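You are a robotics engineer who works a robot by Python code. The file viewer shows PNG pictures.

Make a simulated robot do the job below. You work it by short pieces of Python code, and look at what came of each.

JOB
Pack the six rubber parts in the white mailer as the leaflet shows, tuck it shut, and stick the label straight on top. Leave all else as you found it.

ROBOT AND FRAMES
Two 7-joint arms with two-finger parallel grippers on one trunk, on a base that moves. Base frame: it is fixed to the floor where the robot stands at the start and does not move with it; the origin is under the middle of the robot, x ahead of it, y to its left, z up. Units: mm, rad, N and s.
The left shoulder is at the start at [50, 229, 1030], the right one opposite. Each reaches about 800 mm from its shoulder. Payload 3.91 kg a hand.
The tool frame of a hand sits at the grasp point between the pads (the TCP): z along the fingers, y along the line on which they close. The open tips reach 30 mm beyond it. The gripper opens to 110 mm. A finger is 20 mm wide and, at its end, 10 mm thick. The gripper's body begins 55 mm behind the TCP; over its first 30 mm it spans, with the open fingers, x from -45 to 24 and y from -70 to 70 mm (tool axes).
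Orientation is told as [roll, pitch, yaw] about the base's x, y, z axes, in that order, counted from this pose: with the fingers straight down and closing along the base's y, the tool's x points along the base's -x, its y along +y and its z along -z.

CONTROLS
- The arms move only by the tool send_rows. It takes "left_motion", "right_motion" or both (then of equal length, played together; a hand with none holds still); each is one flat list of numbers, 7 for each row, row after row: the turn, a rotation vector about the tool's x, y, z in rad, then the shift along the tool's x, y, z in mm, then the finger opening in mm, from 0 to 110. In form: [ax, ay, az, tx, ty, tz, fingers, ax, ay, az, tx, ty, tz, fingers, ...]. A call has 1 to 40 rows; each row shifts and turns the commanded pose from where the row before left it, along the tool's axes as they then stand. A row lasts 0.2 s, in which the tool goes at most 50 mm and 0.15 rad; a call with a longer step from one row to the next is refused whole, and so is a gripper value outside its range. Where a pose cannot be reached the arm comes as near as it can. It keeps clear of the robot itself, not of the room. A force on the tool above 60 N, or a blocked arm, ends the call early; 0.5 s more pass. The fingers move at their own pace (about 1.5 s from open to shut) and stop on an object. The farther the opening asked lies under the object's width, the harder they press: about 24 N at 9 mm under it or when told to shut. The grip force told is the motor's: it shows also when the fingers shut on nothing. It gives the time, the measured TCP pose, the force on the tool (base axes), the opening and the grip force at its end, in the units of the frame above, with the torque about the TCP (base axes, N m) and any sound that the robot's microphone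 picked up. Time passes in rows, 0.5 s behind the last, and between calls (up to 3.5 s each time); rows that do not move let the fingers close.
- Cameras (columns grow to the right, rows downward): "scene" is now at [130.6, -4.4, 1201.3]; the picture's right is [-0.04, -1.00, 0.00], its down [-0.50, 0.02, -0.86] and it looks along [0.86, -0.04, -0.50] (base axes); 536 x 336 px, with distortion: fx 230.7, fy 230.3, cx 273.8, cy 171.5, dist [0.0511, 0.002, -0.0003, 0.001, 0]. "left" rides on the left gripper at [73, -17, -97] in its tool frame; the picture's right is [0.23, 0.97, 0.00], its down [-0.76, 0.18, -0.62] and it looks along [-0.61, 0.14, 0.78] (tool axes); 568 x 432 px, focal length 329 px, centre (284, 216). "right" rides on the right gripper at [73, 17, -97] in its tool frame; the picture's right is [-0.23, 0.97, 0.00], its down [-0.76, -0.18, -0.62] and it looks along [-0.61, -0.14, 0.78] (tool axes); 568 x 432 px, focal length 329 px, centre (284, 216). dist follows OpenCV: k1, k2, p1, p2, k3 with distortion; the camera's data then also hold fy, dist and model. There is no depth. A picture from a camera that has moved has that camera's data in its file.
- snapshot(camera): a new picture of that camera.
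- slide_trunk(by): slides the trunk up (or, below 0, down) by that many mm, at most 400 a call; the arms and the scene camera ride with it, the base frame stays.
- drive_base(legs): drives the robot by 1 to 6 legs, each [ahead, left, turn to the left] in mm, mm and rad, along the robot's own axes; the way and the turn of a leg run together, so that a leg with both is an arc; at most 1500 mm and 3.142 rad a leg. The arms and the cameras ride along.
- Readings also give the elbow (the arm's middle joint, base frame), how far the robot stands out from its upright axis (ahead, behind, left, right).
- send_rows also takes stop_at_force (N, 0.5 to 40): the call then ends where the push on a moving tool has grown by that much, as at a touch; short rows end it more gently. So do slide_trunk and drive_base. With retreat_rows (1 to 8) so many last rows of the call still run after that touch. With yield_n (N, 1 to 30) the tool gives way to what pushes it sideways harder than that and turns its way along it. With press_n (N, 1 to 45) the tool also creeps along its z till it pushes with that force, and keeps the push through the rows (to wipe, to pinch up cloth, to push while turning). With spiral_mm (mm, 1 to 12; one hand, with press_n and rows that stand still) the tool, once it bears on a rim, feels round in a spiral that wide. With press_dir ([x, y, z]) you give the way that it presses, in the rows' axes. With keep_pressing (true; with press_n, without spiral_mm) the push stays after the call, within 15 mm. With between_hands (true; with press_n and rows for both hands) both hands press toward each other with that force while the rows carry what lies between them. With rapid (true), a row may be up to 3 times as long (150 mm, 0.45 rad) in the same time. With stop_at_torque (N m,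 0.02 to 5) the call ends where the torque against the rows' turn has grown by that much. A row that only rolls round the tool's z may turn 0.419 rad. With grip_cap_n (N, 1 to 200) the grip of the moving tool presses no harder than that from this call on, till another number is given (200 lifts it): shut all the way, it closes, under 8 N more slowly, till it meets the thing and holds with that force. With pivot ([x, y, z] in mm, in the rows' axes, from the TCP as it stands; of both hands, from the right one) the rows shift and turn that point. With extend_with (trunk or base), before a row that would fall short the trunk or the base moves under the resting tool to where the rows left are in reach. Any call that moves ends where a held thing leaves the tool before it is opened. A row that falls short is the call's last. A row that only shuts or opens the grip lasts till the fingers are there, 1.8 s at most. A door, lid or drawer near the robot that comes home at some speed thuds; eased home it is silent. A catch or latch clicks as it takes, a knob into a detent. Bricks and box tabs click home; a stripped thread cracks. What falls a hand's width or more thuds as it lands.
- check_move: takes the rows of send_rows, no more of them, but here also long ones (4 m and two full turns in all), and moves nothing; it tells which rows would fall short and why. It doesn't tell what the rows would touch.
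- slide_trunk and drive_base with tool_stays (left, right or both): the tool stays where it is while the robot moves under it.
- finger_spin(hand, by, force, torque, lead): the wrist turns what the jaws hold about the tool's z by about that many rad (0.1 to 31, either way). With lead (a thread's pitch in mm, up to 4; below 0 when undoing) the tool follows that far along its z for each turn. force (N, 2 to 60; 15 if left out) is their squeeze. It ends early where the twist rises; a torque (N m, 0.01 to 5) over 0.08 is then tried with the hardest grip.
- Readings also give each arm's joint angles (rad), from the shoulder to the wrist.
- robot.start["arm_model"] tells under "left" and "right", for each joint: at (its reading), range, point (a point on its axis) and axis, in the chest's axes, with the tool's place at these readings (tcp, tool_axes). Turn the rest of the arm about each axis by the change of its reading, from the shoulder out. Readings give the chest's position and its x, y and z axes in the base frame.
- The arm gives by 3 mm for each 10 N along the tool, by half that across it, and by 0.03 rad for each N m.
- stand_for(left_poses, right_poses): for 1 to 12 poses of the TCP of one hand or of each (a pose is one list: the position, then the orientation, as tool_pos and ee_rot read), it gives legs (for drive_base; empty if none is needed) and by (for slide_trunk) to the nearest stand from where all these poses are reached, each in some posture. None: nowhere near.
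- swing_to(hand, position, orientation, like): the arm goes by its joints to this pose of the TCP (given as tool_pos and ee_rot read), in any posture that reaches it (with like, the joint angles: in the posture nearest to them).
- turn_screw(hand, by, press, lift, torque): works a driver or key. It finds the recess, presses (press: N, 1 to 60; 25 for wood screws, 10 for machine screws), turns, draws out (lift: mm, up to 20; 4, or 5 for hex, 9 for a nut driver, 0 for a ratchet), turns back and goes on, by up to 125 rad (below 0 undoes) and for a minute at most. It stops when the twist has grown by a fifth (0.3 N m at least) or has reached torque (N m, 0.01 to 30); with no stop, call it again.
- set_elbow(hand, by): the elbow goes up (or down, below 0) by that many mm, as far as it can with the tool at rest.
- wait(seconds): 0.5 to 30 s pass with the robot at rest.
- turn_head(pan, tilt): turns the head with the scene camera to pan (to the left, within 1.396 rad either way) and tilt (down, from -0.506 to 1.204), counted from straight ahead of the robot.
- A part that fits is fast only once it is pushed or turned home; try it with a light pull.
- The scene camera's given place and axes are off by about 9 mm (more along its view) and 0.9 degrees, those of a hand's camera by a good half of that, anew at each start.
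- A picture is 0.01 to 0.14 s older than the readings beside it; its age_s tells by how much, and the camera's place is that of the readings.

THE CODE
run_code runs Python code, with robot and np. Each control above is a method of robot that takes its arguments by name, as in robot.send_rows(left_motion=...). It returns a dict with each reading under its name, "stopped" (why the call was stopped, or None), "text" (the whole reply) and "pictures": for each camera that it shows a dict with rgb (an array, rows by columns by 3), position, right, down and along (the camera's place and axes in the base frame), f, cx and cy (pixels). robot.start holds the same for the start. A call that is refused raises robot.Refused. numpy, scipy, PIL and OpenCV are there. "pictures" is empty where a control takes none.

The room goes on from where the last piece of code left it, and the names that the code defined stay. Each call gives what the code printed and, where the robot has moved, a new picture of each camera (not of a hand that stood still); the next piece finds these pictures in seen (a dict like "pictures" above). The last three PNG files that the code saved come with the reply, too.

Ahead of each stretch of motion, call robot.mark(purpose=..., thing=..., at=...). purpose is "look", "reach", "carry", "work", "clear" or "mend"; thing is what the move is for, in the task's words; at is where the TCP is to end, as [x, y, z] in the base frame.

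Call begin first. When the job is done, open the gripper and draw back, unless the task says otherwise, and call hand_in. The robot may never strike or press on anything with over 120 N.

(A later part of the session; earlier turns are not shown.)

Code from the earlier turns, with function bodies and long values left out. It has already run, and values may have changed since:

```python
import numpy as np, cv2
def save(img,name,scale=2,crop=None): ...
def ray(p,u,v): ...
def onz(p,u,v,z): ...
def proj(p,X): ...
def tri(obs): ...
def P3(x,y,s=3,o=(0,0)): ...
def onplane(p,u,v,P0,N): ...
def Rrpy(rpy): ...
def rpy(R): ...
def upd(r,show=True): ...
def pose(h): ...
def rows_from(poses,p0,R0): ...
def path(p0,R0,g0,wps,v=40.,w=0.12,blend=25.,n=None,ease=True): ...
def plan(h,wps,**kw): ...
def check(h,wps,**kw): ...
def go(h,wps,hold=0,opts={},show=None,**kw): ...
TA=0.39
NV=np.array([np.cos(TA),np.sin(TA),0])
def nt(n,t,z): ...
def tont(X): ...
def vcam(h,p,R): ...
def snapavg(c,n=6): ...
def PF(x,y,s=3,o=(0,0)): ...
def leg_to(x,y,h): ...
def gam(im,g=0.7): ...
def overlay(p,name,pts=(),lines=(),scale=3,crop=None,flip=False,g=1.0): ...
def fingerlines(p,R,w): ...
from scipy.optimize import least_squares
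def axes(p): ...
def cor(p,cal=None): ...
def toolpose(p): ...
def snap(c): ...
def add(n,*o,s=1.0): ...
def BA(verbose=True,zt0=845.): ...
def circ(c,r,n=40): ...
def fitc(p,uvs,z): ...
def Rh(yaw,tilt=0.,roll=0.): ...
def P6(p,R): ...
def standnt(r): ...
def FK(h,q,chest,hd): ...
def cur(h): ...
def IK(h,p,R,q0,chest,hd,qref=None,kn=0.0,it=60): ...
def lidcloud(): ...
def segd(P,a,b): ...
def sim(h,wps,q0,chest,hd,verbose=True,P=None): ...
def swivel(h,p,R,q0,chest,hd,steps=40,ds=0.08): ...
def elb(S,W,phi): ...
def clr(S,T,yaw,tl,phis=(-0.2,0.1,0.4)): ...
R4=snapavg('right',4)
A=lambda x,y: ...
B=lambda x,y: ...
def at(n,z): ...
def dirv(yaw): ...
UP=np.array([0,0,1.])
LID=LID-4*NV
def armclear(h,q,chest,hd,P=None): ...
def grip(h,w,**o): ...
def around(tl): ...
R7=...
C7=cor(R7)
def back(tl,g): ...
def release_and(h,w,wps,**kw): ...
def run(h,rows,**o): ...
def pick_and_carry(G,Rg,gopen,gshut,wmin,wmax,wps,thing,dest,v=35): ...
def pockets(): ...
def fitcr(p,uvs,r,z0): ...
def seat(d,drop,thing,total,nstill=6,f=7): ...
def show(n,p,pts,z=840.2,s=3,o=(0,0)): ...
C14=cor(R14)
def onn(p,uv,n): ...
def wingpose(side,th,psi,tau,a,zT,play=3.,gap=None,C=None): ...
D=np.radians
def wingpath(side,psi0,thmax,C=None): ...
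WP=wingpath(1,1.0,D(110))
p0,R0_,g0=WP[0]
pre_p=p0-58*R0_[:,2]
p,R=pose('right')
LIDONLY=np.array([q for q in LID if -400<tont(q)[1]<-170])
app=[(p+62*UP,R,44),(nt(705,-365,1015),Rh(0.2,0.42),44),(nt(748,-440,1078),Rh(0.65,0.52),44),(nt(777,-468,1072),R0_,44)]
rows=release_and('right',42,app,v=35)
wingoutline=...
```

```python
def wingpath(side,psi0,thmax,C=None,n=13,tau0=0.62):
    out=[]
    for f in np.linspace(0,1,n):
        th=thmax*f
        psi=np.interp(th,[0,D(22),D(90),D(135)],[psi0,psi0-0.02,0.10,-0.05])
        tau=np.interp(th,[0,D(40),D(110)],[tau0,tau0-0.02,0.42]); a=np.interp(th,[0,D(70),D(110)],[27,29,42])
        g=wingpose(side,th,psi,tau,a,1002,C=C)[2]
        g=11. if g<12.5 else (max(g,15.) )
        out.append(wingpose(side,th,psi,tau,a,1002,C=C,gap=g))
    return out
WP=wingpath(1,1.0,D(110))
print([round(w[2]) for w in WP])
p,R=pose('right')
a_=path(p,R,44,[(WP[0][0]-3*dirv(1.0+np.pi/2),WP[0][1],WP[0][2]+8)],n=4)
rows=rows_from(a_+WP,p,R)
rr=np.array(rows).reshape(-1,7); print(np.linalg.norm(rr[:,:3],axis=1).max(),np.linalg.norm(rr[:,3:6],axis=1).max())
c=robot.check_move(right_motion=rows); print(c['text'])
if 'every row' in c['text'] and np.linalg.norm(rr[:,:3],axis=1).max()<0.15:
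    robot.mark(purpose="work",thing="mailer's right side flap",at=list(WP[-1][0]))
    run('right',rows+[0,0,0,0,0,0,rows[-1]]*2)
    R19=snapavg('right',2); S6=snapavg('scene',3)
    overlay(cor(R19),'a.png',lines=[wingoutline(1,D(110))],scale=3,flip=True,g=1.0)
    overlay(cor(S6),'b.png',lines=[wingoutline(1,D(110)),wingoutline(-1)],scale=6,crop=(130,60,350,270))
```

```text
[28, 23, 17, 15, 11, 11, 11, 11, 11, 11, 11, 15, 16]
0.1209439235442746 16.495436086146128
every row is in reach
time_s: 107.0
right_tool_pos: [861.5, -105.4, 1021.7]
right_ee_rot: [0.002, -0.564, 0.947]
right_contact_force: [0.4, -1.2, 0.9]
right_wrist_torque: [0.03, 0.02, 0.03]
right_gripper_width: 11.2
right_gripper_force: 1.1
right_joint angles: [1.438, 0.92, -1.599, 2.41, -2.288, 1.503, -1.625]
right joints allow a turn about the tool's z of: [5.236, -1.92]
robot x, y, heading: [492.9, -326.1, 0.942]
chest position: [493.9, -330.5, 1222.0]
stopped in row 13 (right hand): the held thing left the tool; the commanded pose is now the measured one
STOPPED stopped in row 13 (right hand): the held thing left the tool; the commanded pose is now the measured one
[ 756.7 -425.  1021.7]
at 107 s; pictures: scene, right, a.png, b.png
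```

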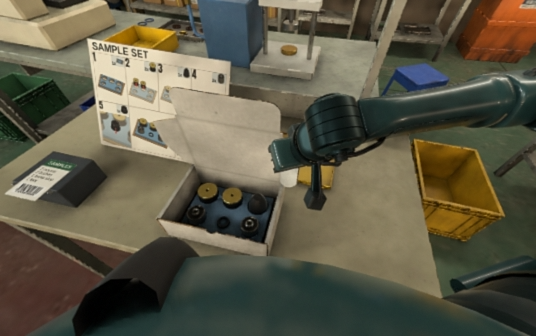

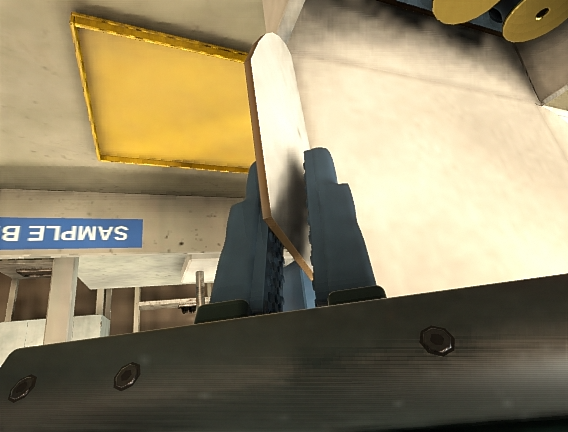

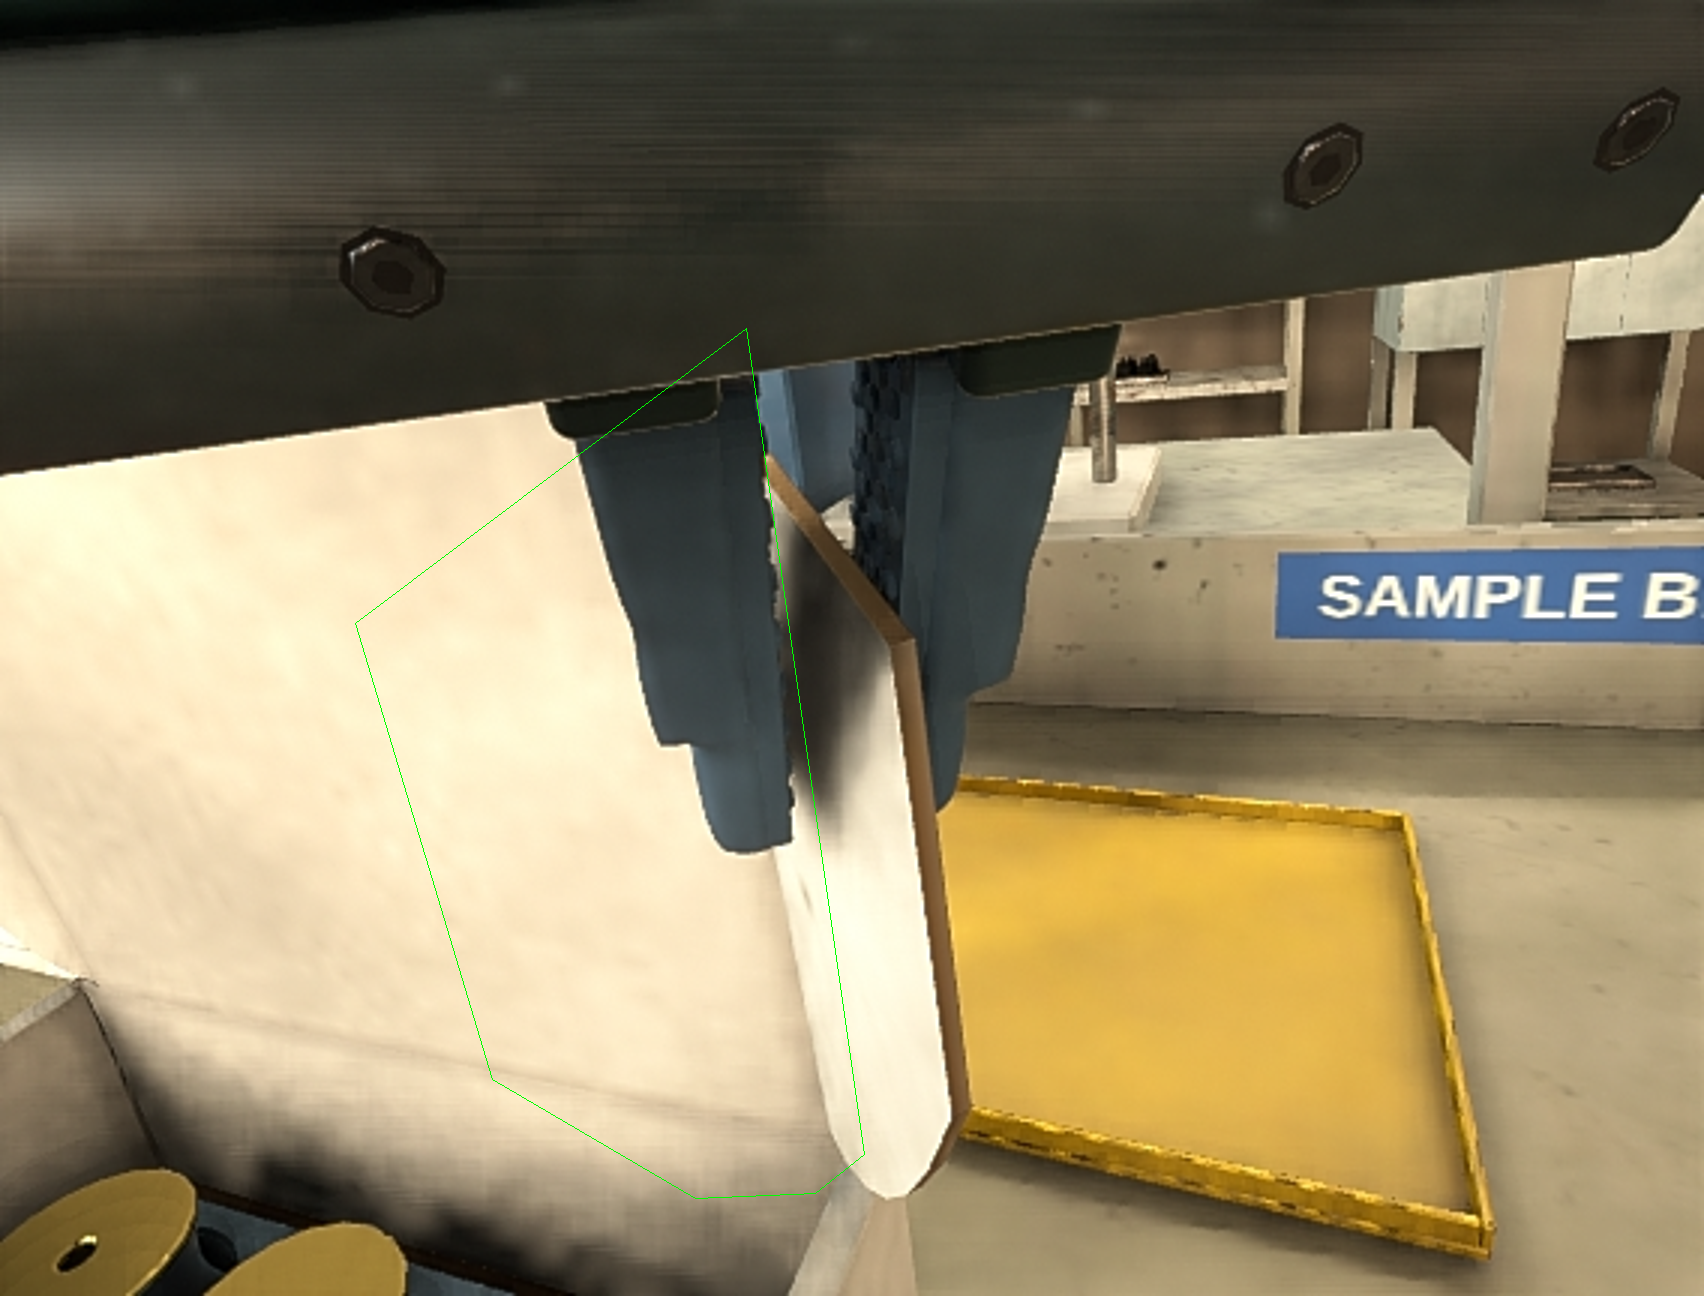

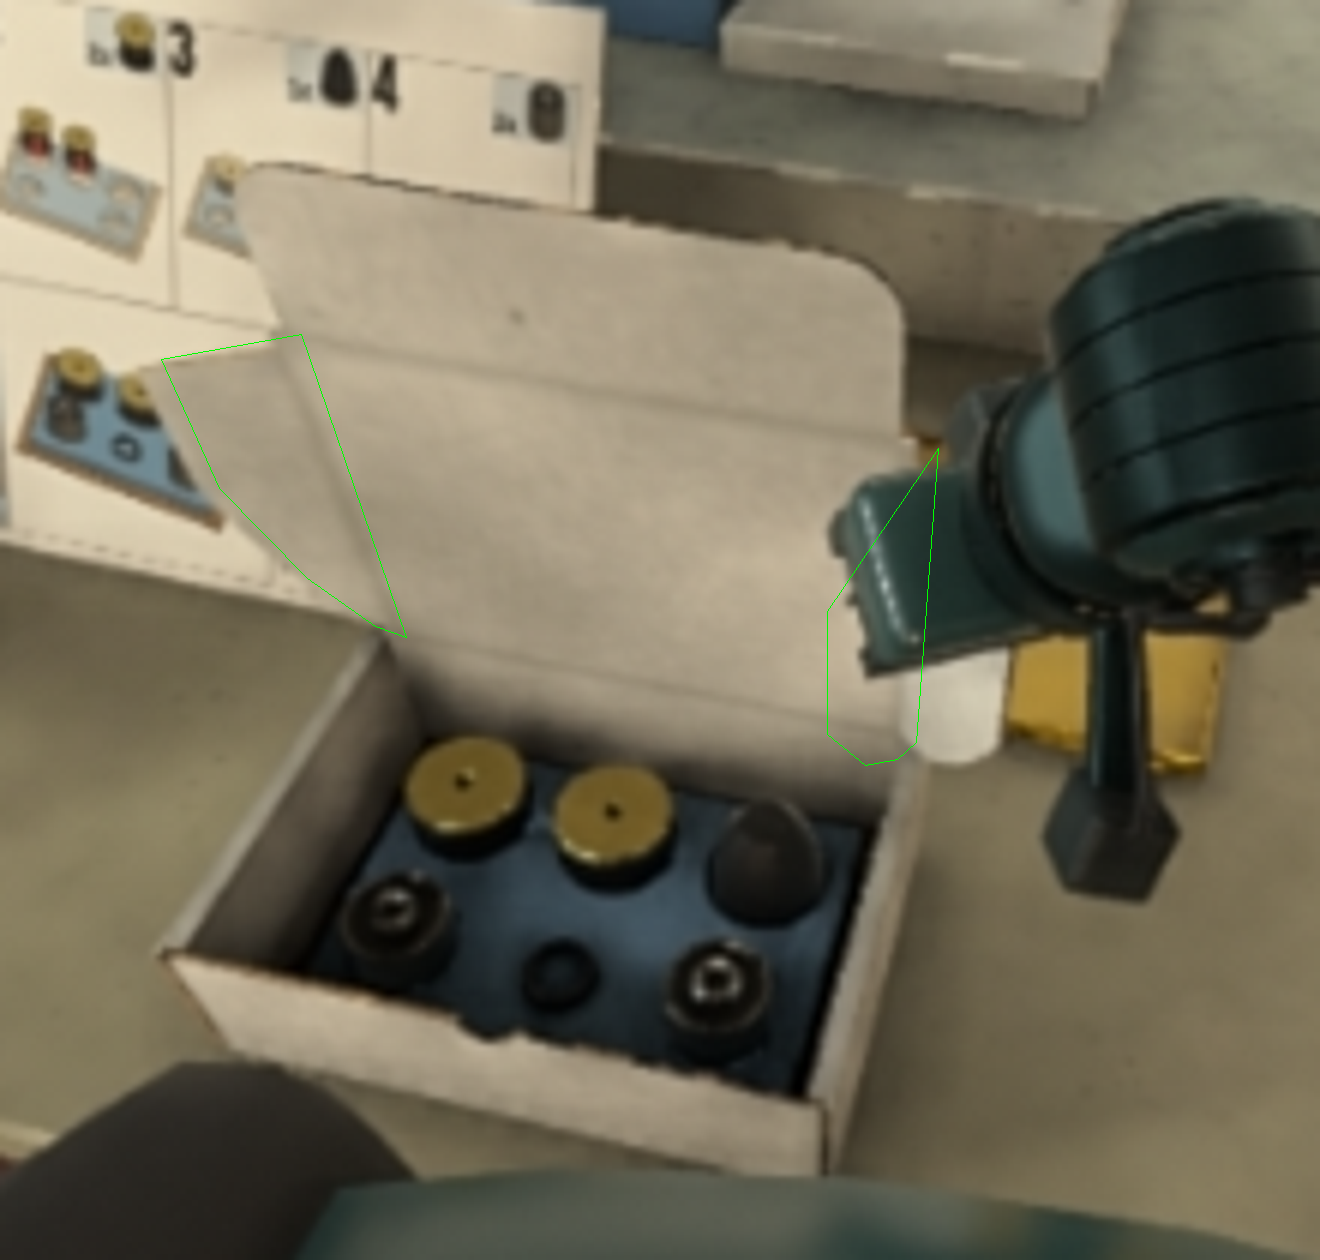

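```python
BOX=dict(n=0.,t=0.,yaw=0.,lid=0.,wr=0.,wl=0.,fl=0.)
CEN=np.array([709.,-287.])
def bx(n,t,z,B=None):
    B=B or BOX; c,s=np.cos(B['yaw']),np.sin(B['yaw']); a,b=n-CEN[0],t-CEN[1]
    return nt(CEN[0]+B['n']+c*a-s*b,CEN[1]+B['t']+s*a+c*b,z)
def lidpt(s,t,f=0.,B=None):
    """s along lid from hinge, f in front of (inside) the lid's mid-plane"""
    B=B or BOX; L=B['lid']; return bx(791.5-s*np.sin(L)-f*np.cos(L),t,899+s*np.cos(L)-f*np.sin(L),B)
def wingpt(side,w,s,B=None,off=0.):
    B=B or BOX; th=B['wr'] if side>0 else B['wl']; tc=-402.5 if side>0 else -171.5
    return lidpt(s,tc-side*(w*np.cos(th)-off*np.sin(th)),w*np.sin(th)+off*np.cos(th),B)
def flappt(l,t,B=None,off=0.):
    B=B or BOX; f=B['fl']; return lidpt(164+l*np.cos(f)-off*np.sin(f),t,l*np.sin(f)+off*np.cos(f),B)
WO=[(0,0),(14,3),(39,26),(64,71),(64,134),(0,158),(0,0)]
def boxlines(B=None):
    L=[[wingpt(sd,w,s,B) for w,s in WO] for sd in(1,-1)]
    L.append([lidpt(0,-402.5,0,B),lidpt(164,-402.5,0,B),lidpt(164,-171.5,0,B),lidpt(0,-171.5,0,B),lidpt(0,-402.5,0,B)])
    L.append([flappt(l,t,B) for l,t in[(0,-397),(46,-397),(60,-391),(66,-377),(66,-197),(60,-183),(46,-177),(0,-177)]])
    L.append([bx(n,t,897,B) for n,t in[(793,-160),(624,-160),(624,-414),(793,-414)]])
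    L.append([bx(624,-160,897,B),bx(624,-160,823,B),bx(624,-414,823,B),bx(624,-414,897,B)])
    return L
def fitbox(obs,free,prior={}):
    """obs: (pic,(u,v),fn(B)->3D point or pair of points (line), sigma)"""
    obs=[(cor(p),np.array(uv),fn,s) for p,uv,fn,s in obs]
    def f(x):
        B=dict(BOX); B.update(zip(free,x)); res=[]
        for p,uv,fn,s in obs:
            q=proj(p,fn(B))
            if len(q)==1: res+=list((q[0]-uv)/s)
            else:
                e=q[1]-q[0]; e/=np.linalg.norm(e); d=uv-q[0]; res.append((e[0]*d[1]-e[1]*d[0])/s)
        for k,(m,s) in prior.items(): res.append((B[k]-m)/s)
        return np.array(res)
    sol=least_squares(f,[BOX[k] for k in free],x_scale=[1 if k in 'nt' else 0.01 for k in free]); BOX.update(zip(free,map(float,sol.x)))
    print({k:round(v if k in 'nt' else np.degrees(v),1) for k,v in BOX.items()},np.round(sol.fun,1))
BOX['wr']=0.8
o=(130,60)
obs=[(R19,PF(903,642),lambda B:wingpt(1,64,134,B),1),(R19,PF(962,1103),lambda B:wingpt(1,64,71,B),1),(R19,PF(78,1251),lambda B:bx(743,-219,865,B),1),
     (R19,PF(95,985),lambda B:bx(790,-171.5,899,B),2),(R19,PF(835,1130),lambda B:bx(790,-402,900,B),2),
     (R19,PF(0,820),lambda B:[lidpt(0,-171.5,1.5,B),lidpt(100,-171.5,1.5,B)],2),(R19,PF(768,462),lambda B:[wingpt(1,64,134,B),wingpt(1,0,158,B)],1.5),
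     (S6,P3(165,953,6,o),lambda B:bx(624,-161,897,B),1),(S6,P3(826,1105,6,o),lambda B:bx(624,-412,897,B),1),(S6,P3(140,365,6,o),lambda B:wingpt(-1,64,134,B),1),(S6,P3(903,440,6,o),lambda B:flappt(0,-397,B),1),
     (S6,P3(463,781,6,o),lambda B:bx(743,-219,865,B),0.7),(S6,P3(611,811,6,o),lambda B:bx(743,-287,865,B),0.7),(S6,P3(716,983,6,o),lambda B:bx(675.5,-355,870,B),0.7)]
fitbox(obs,['n','t','yaw','lid','wr'])
overlay(cor(R19),'a.png',lines=boxlines(),scale=2,flip=True)
overlay(cor(S6),'b.png',lines=boxlines(),scale=5,crop=(130,60,350,270))
```

```text
{'n': 3.3, 't': 5.9, 'yaw': np.float64(0.9), 'lid': np.float64(4.4), 'wr': np.float64(47.2), 'wl': np.float64(0.0), 'fl': np.float64(0.0)} [ 0.2  1.  -0.1 -1.2 -0.6  0.8  0.6  0.9 -0.1  0.5  0.4 -0.7 -1.2  0.2  0.   0.2 -1.6  1.2 -0.9  0.3  0.1  0.4  0.3  0.5  0.1 -1.1]
at 107 s; pictures: a.png, b.png
```

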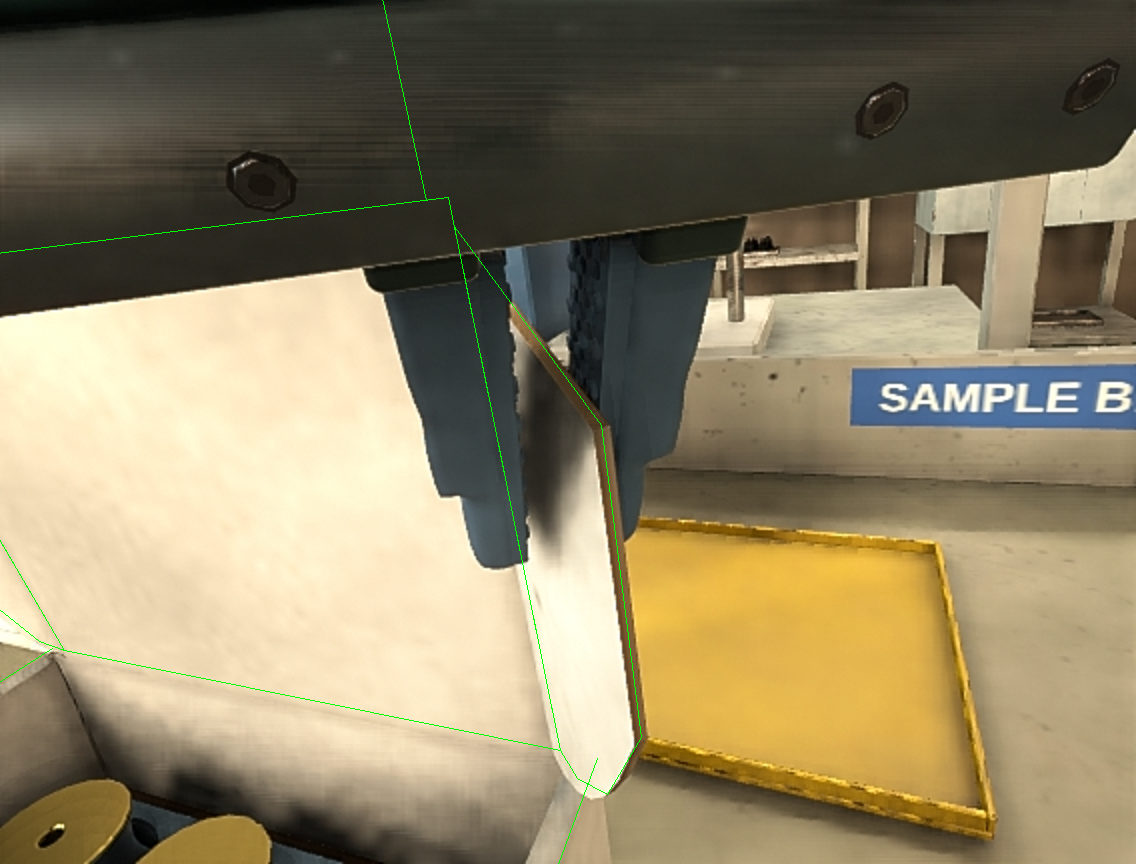

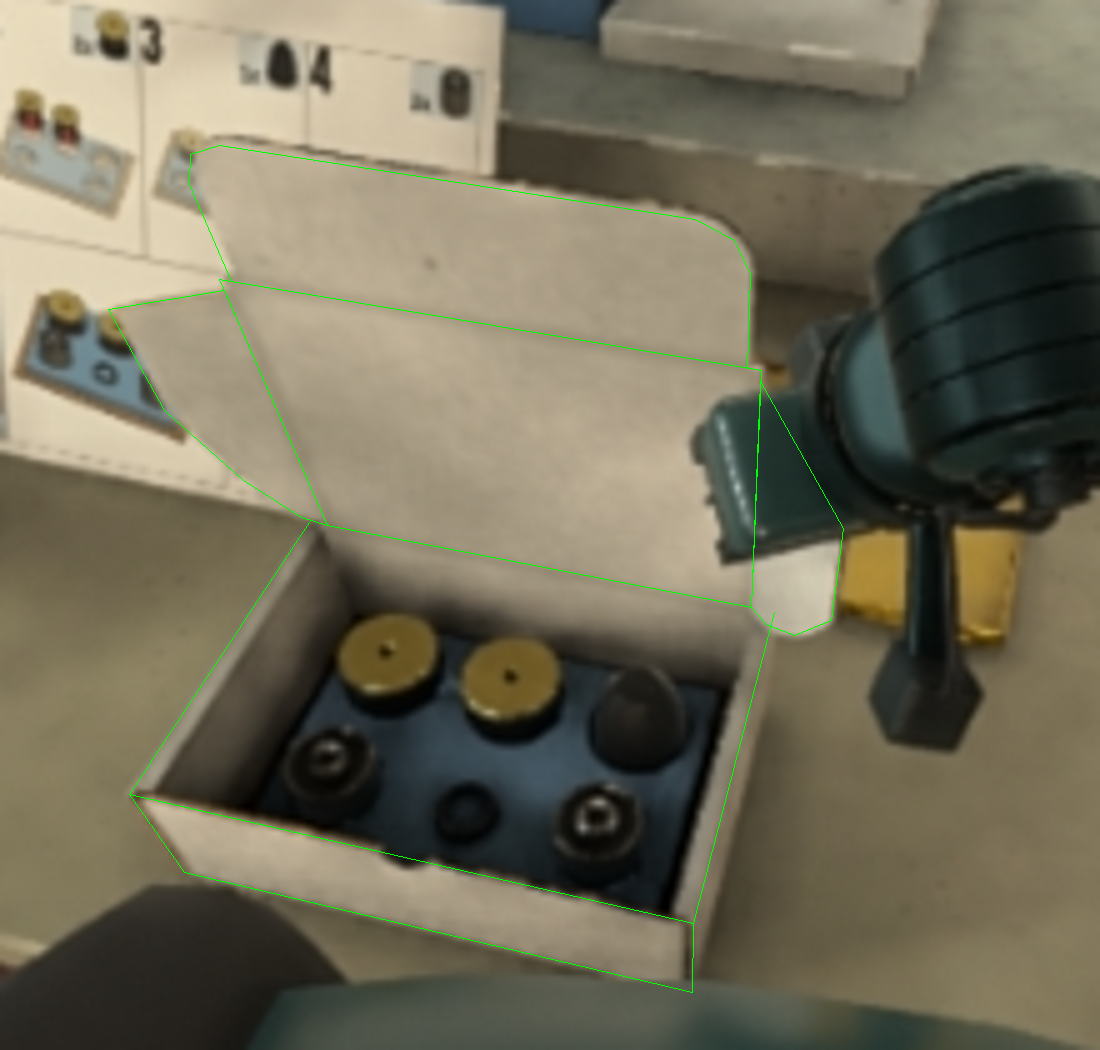

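```python
def tippose(side,th,w,s,R,gap,B=None):
    """pose that puts the outer finger's far tip corner on the wing's back at (w,s) for fold angle th"""
    B=dict(B or BOX); B['wr' if side>0 else 'wl']=th
    X=wingpt(side,w,s,B,off=-1.5)
    return X-R@np.array([-9.4,-side*gap/2,26.8]),R,gap
p,R=pose('right'); print('now corner',tont(p+R@[-9.4,-5.6,26.8]),'crease',tont(lidpt(108,-402.5)))
Rw=Rh(0.56,0.56)
B1=dict(BOX); B1['lid']=D(3)
w0=tippose(1,D(17),48,106,Rw,60,B1); print(tont(w0[0]),tont(p))
arc=[tippose(1,D(a),48,106,Rw,60,B1) for a in range(30,121,15)]
sim('right',[w0]+arc,*cur('right'),P=LIDONLY)
mid=(p-8*dirv(0.56+np.pi/2),R,48)
r=check('right',[mid,w0]+arc,v=12)
```

```text
now corner [ 778.6 -417.9 1004.1] crease [ 788.3 -395.4 1006.7]
[ 744.4 -428.3 1021.9] [ 756.7 -425.  1021.7]
[ 744.4 -428.3 1021.9] err 0 0.00 [1.43, 0.91, -1.6, 2.44, -2.29, 1.53, -1.6] elbow [ 789.7 -752.5 1193.4] {'upper': 288, 'fore': 116, 'wrist': 102, 'hand': 61, 'body': 55, 'cam': 150, 'part': 23, 'fing': 43}
[ 734.3 -424.4 1021.4] err 0 0.00 [1.43, 0.87, -1.6, 2.45, -2.3, 1.56, -1.56] elbow [ 792.5 -742.  1191.4] {'upper': 281, 'fore': 122, 'wrist': 108, 'hand': 68, 'body': 61, 'cam': 158, 'part': 30, 'fing': 46}
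[ 724.  -417.2 1020.8] err 0 0.00 [1.43, 0.82, -1.61, 2.45, -2.3, 1.59, -1.52] elbow [ 795.8 -727.  1189. ] {'upper': 269, 'fore': 127, 'wrist': 113, 'hand': 74, 'body': 66, 'cam': 164, 'part': 37, 'fing': 46}
[ 715.9 -407.7 1020.4] err 0 0.00 [1.42, 0.77, -1.61, 2.44, -2.3, 1.62, -1.48] elbow [ 798.7 -710.5 1186.9] {'upper': 255, 'fore': 127, 'wrist': 117, 'hand': 78, 'body': 68, 'cam': 169, 'part': 43, 'fing': 45}
[ 710.6 -396.3 1020.2] err 0 0.00 [1.42, 0.71, -1.6, 2.42, -2.3, 1.64, -1.46] elbow [ 800.6 -694.1 1185.1] {'upper': 241, 'fore': 124, 'wrist': 118, 'hand': 80, 'body': 66, 'cam': 170, 'part': 48, 'fing': 44}
[ 708.4 -384.  1020.1] err 0 0.00 [1.42, 0.67, -1.6, 2.39, -2.29, 1.65, -1.45] elbow [ 801.7 -679.4 1184.1] {'upper': 227, 'fore': 118, 'wrist': 118, 'hand': 81, 'body': 62, 'cam': 170, 'part': 50, 'fing': 42}
[ 709.4 -371.5 1020.1] err 0 0.00 [1.43, 0.63, -1.6, 2.35, -2.29, 1.65, -1.45] elbow [ 802.1 -667.4 1183.7] {'upper': 216, 'fore': 111, 'wrist': 116, 'hand': 79, 'body': 55, 'cam': 167, 'part': 49, 'fing': 40}
[ 713.7 -359.7 1020.4] err 0 0.00 [1.43, 0.6, -1.59, 2.3, -2.28, 1.64, -1.47] elbow [ 802.1 -658.6 1184. ] {'upper': 208, 'fore': 102, 'wrist': 112, 'hand': 74, 'body': 46, 'cam': 161, 'part': 45, 'fing': 35}
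11 every row is in reach
at 107 s; pictures: scene
```

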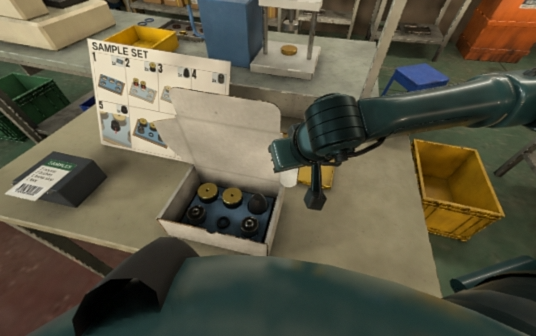

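```python
robot.mark(purpose="mend",thing="mailer's right side flap",at=list(w0[0]))
rows=rows_from([(p,R,40),((p+w0[0])/2,Rw,60),w0],p,R)
run('right',rows)
R20=snapavg('right',2); S7=snapavg('scene',3)
overlay(cor(R20),'a.png',lines=boxlines(),scale=3,flip=True)
overlay(cor(S7),'b.png',lines=boxlines(),scale=5,crop=(130,60,350,270))
```

```text
time_s: 108.6
right_tool_pos: [850.6, -114.1, 1022.6]
right_ee_rot: [0.006, -0.558, 0.945]
right_contact_force: [1.0, 0.6, 0.0]
right_wrist_torque: [0.0, -0.01, -0.01]
right_gripper_width: 60.2
right_gripper_force: 0.9
right_joint angles: [1.435, 0.913, -1.595, 2.445, -2.281, 1.529, -1.592]
right joints allow a turn about the tool's z of: [5.061, -1.92]
robot x, y, heading: [492.8, -326.1, 0.942]
chest position: [492.7, -329.8, 1222.2]
[ 743.3 -428.9 1022.6]
at 109 s; pictures: scene, right, a.png, b.png
```

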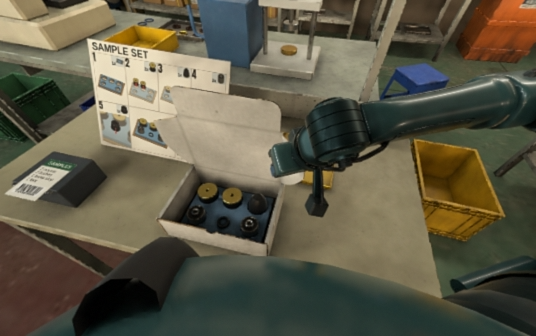

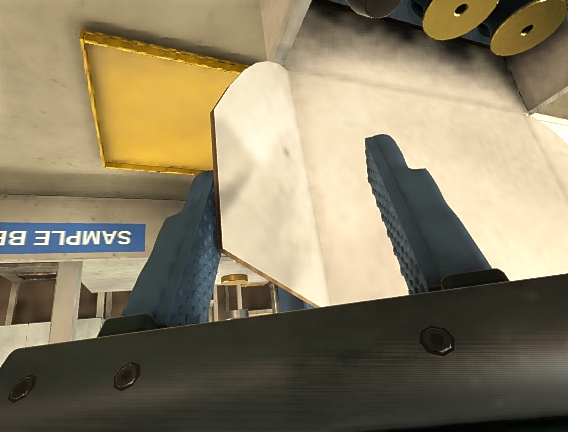

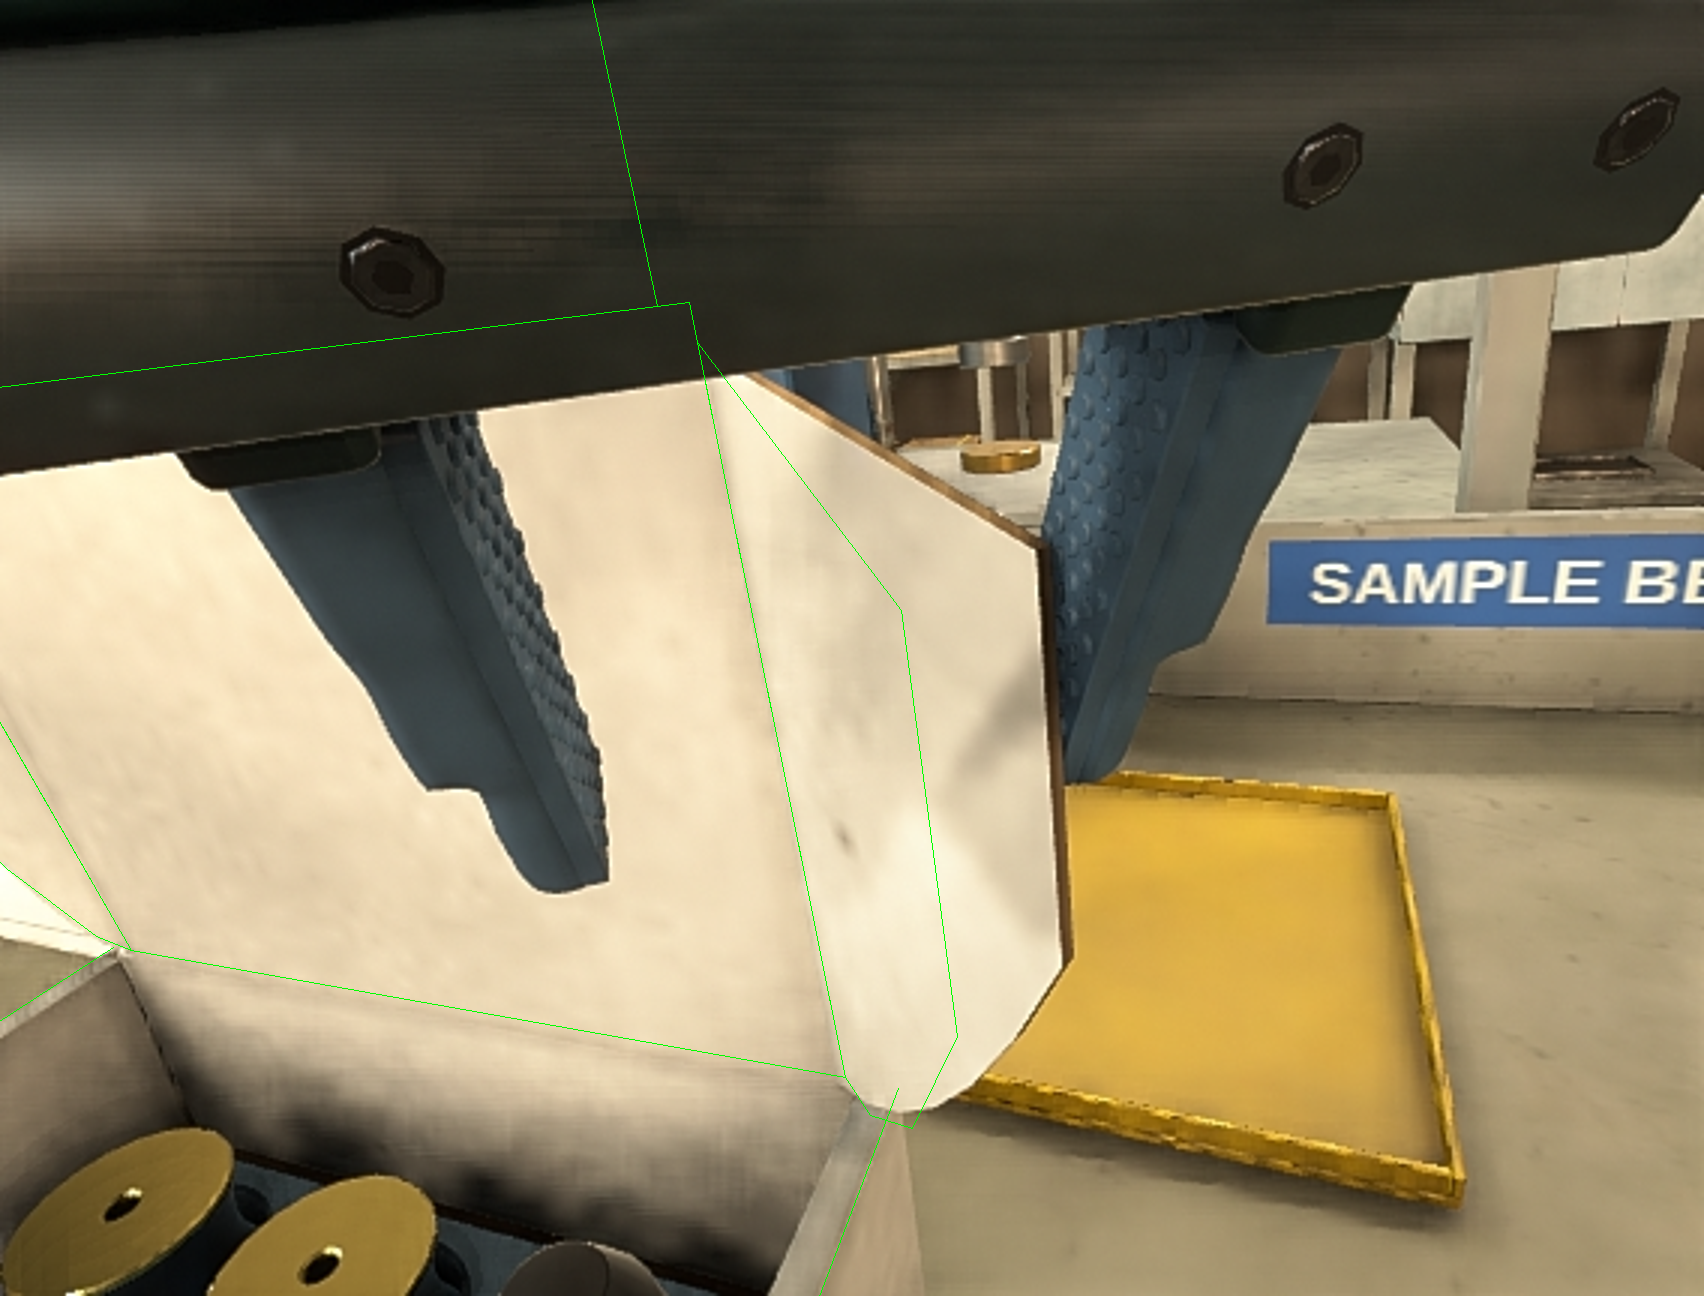

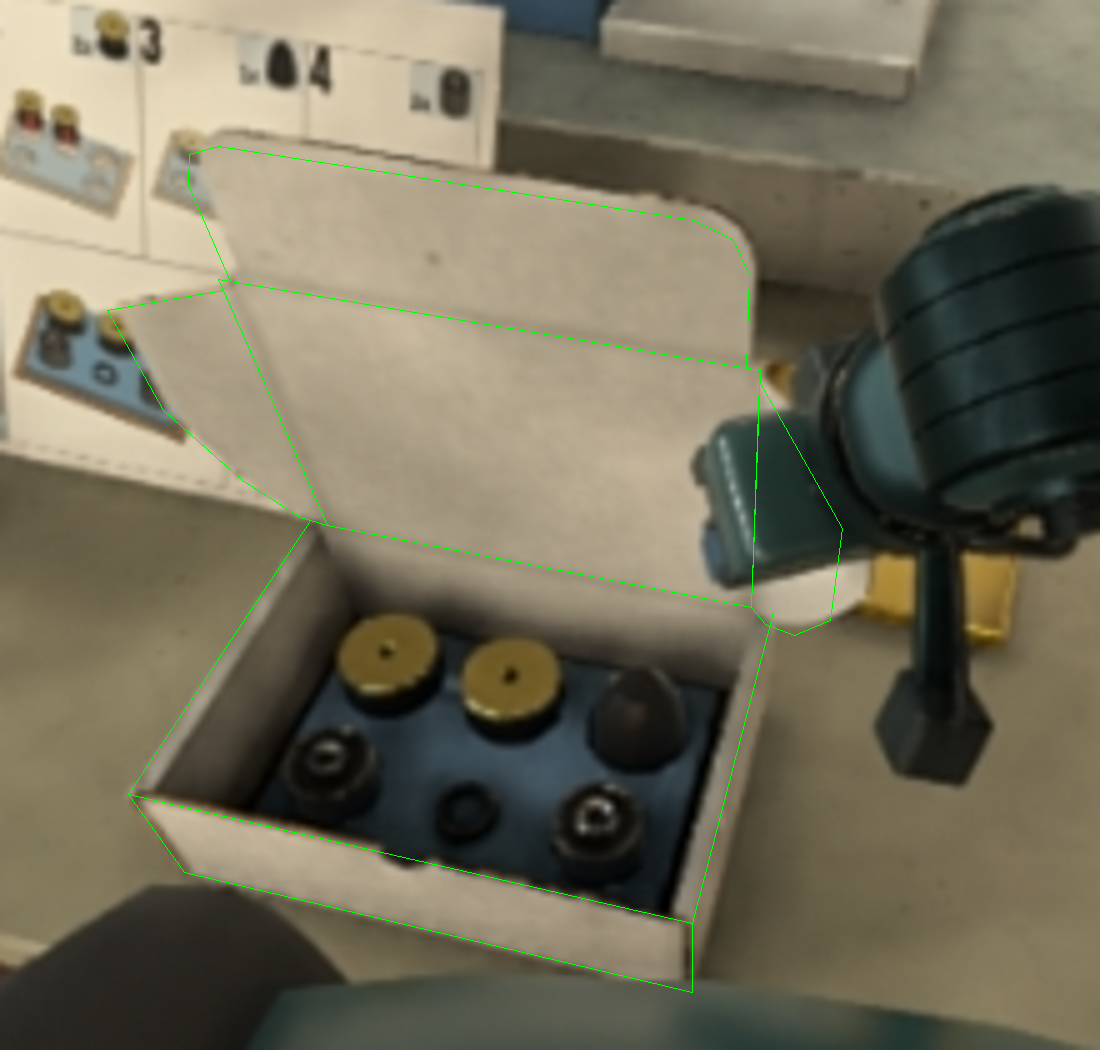

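```python
obs=[(R20,PF(1040,545),lambda B:wingpt(1,64,134,B),1),(R20,PF(1066,958),lambda B:wingpt(1,64,71,B),1),(R20,PF(122,1204),lambda B:bx(743,-219,865,B),1),(R20,PF(322,1268),lambda B:bx(743,-287,865,B),1),
     (R20,PF(750,372),lambda B:[wingpt(1,64,134,B),wingpt(1,0,158,B)],1.5),(S7,P3(118,305,5,o),lambda B:wingpt(-1,64,134,B),1),(S7,P3(752,360,5,o),lambda B:flappt(0,-397,B),1),(S7,P3(132,795,5,o),lambda B:bx(624,-161,897,B),1),(S7,P3(692,922,5,o),lambda B:bx(624,-412,897,B),1)]
fitbox(obs,['n','t','yaw','lid','wr'])
B1=dict(BOX)
arc=[tippose(1,D(a),50,106,Rw,60,B1) for a in(28,40,52,64,76,88)]
p,R=pose('right')
robot.mark(purpose="work",thing="mailer's right side flap",at=list(arc[-1][0]))
run('right',rows_from(arc,p,R)+[0,0,0,0,0,0,60]*3)
R21=snapavg('right',2); S8=snapavg('scene',3)
BOX['wr']=D(88)
overlay(cor(R21),'a.png',lines=boxlines(),scale=3,flip=True)
overlay(cor(S8),'b.png',lines=boxlines(),scale=5,crop=(130,60,350,270))
```

```text
{'n': 2.8, 't': 6.0, 'yaw': np.float64(0.8), 'lid': np.float64(3.1), 'wr': np.float64(29.5), 'wl': np.float64(0.0), 'fl': np.float64(0.0)} [-0.   0.2  0.1 -0.1 -0.5 -0.3 -0.4  0.  -1.  -1.4  0.3 -0.7  0.6 -0.4  0.2 -1.1  0.3]
time_s: 110.5
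right_tool_pos: [798.9, -88.8, 1018.5]
right_ee_rot: [-0.015, -0.564, 0.951]
right_contact_force: [1.3, -1.1, 1.1]
right_mean force: [0.82, -1.81, 1.36]
right_wrist_torque: [-0.05, -0.08, -0.08]
right_gripper_width: 60.3
right_gripper_force: 0.9
right_joint angles: [1.417, 0.656, -1.602, 2.398, -2.3, 1.674, -1.435]
right joints allow a turn about the tool's z of: [4.887, -2.269]
robot x, y, heading: [492.8, -326.1, 0.942]
chest position: [492.6, -330.0, 1222.2]
[ 705.1 -385.9 1018.5]
at 111 s; pictures: scene, right, a.png, b.png
```

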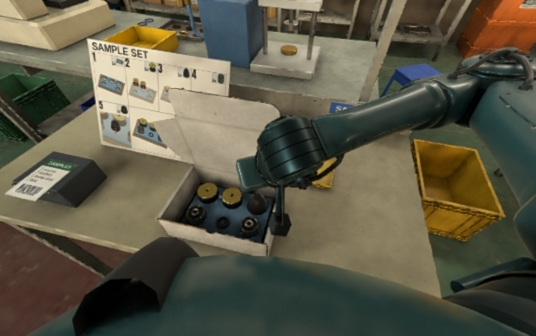

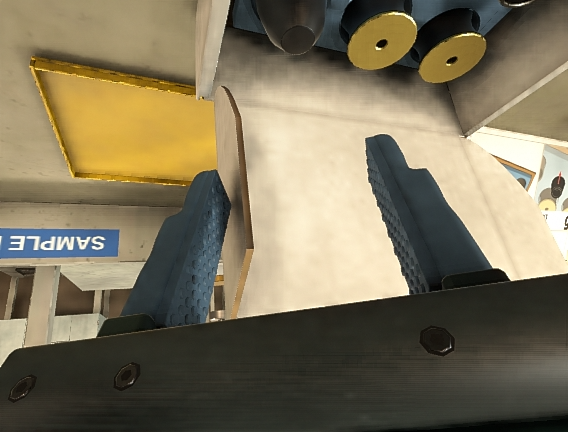

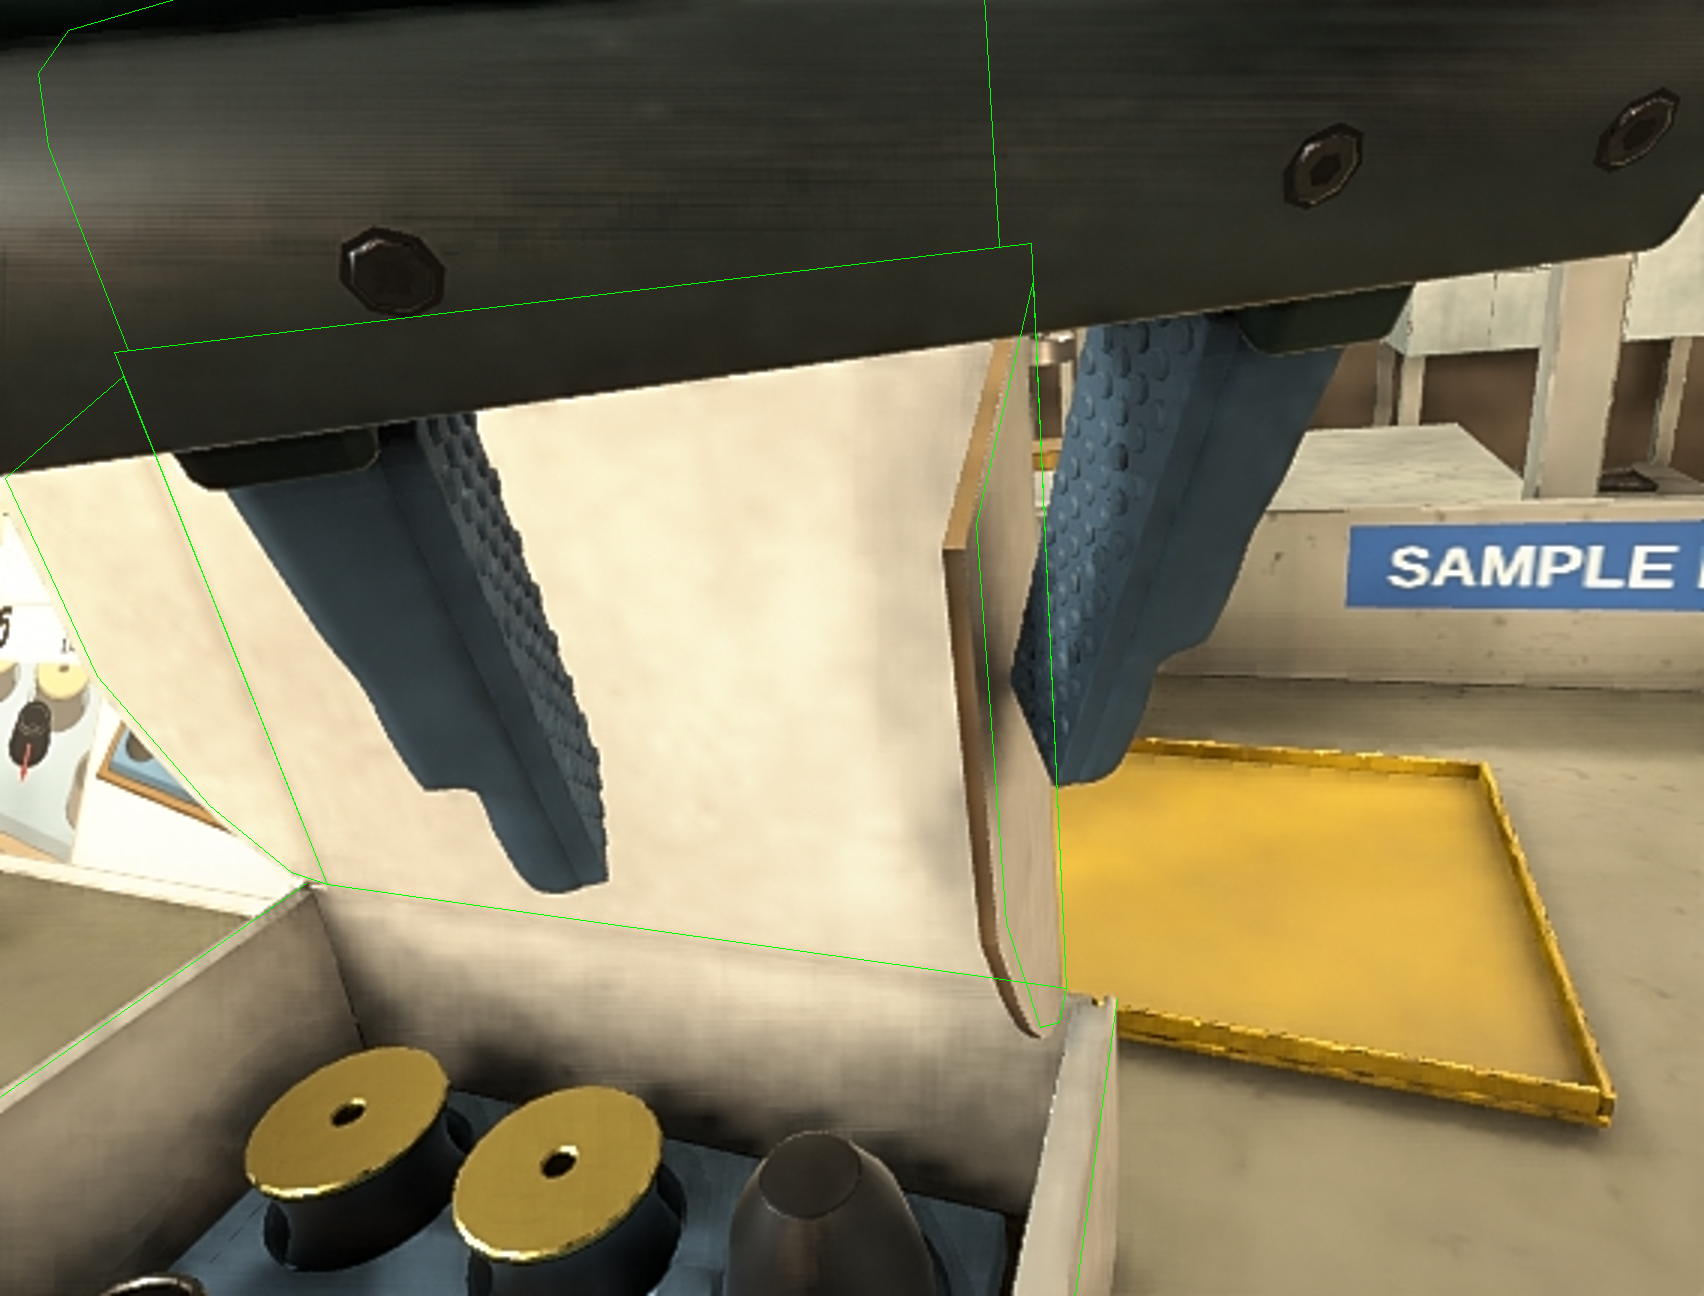

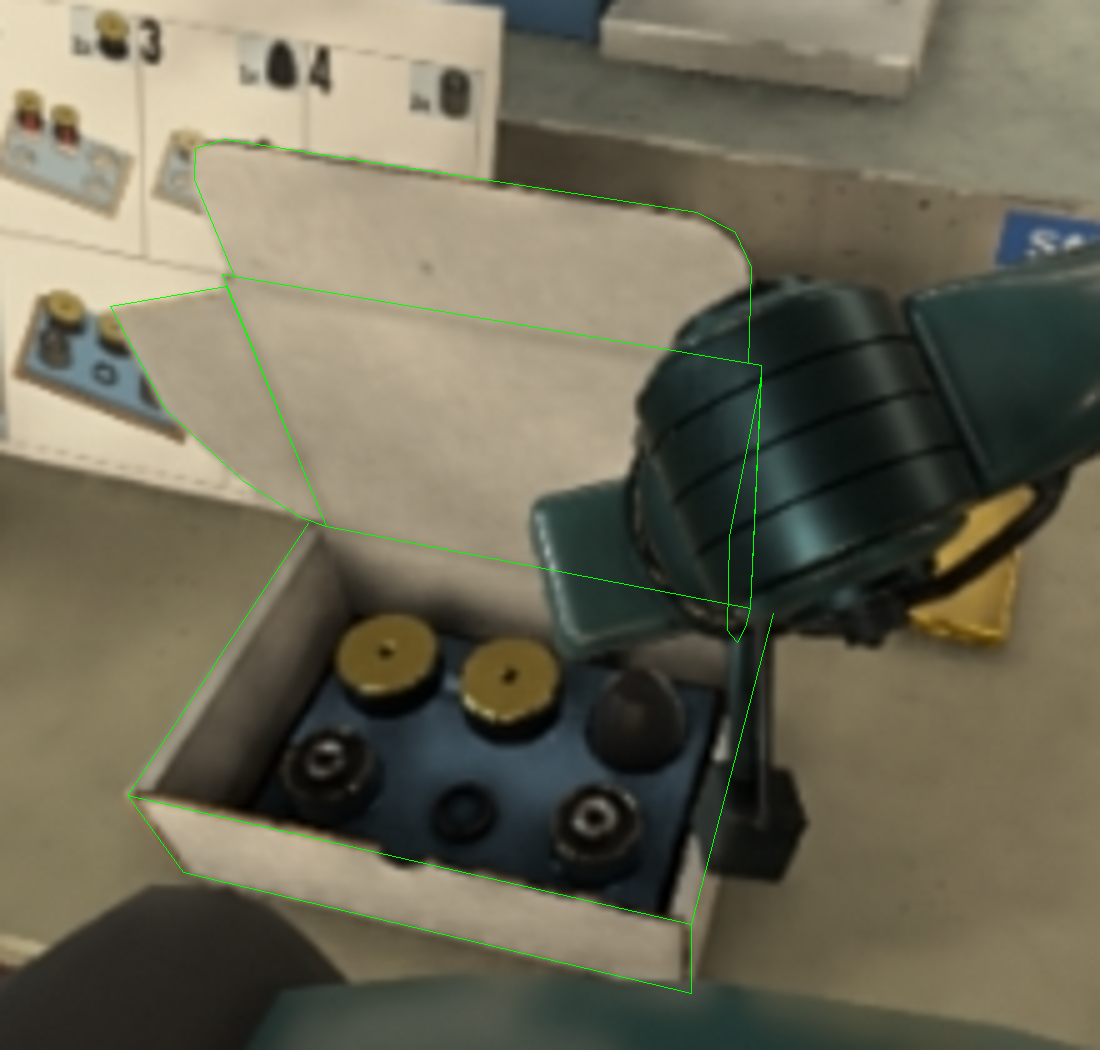

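```python
B1=dict(BOX); B1['lid']=D(4.2)
arc=[tippose(1,D(a),49,106,Rw,60,B1) for a in(97,107,115,119,119,112,98,82)]+[tippose(1,D(68),56,106,Rw,60,B1),tippose(1,D(62),66,110,Rw,60,B1)]
p,R=pose('right')
rows=rows_from(arc,p,R); print(robot.check_move(right_motion=rows)['text'])
robot.mark(purpose="work",thing="mailer's right side flap",at=list(arc[3][0]))
run('right',rows)
R22=snapavg('right',2); S9=snapavg('scene',3)
overlay(cor(R22),'a.png',lines=boxlines(),scale=3,flip=True)
overlay(cor(S9),'b.png',lines=boxlines(),scale=5,crop=(130,60,350,270))
```

```text
every row is in reach
time_s: 113.0
right_tool_pos: [801.5, -117.6, 1023.9]
right_ee_rot: [0.007, -0.556, 0.955]
right_contact_force: [-0.2, 0.6, -0.6]
right_wrist_torque: [0.01, -0.02, -0.01]
right_gripper_width: 60.1
right_gripper_force: 0.1
right_joint angles: [1.419, 0.752, -1.593, 2.505, -2.288, 1.667, -1.433]
right joints allow a turn about the tool's z of: [4.712, -2.269]
robot x, y, heading: [492.8, -326.1, 0.942]
chest position: [492.6, -329.7, 1222.2]
[ 696.6 -413.5 1023.9]
at 113 s; pictures: scene, right, a.png, b.png
```

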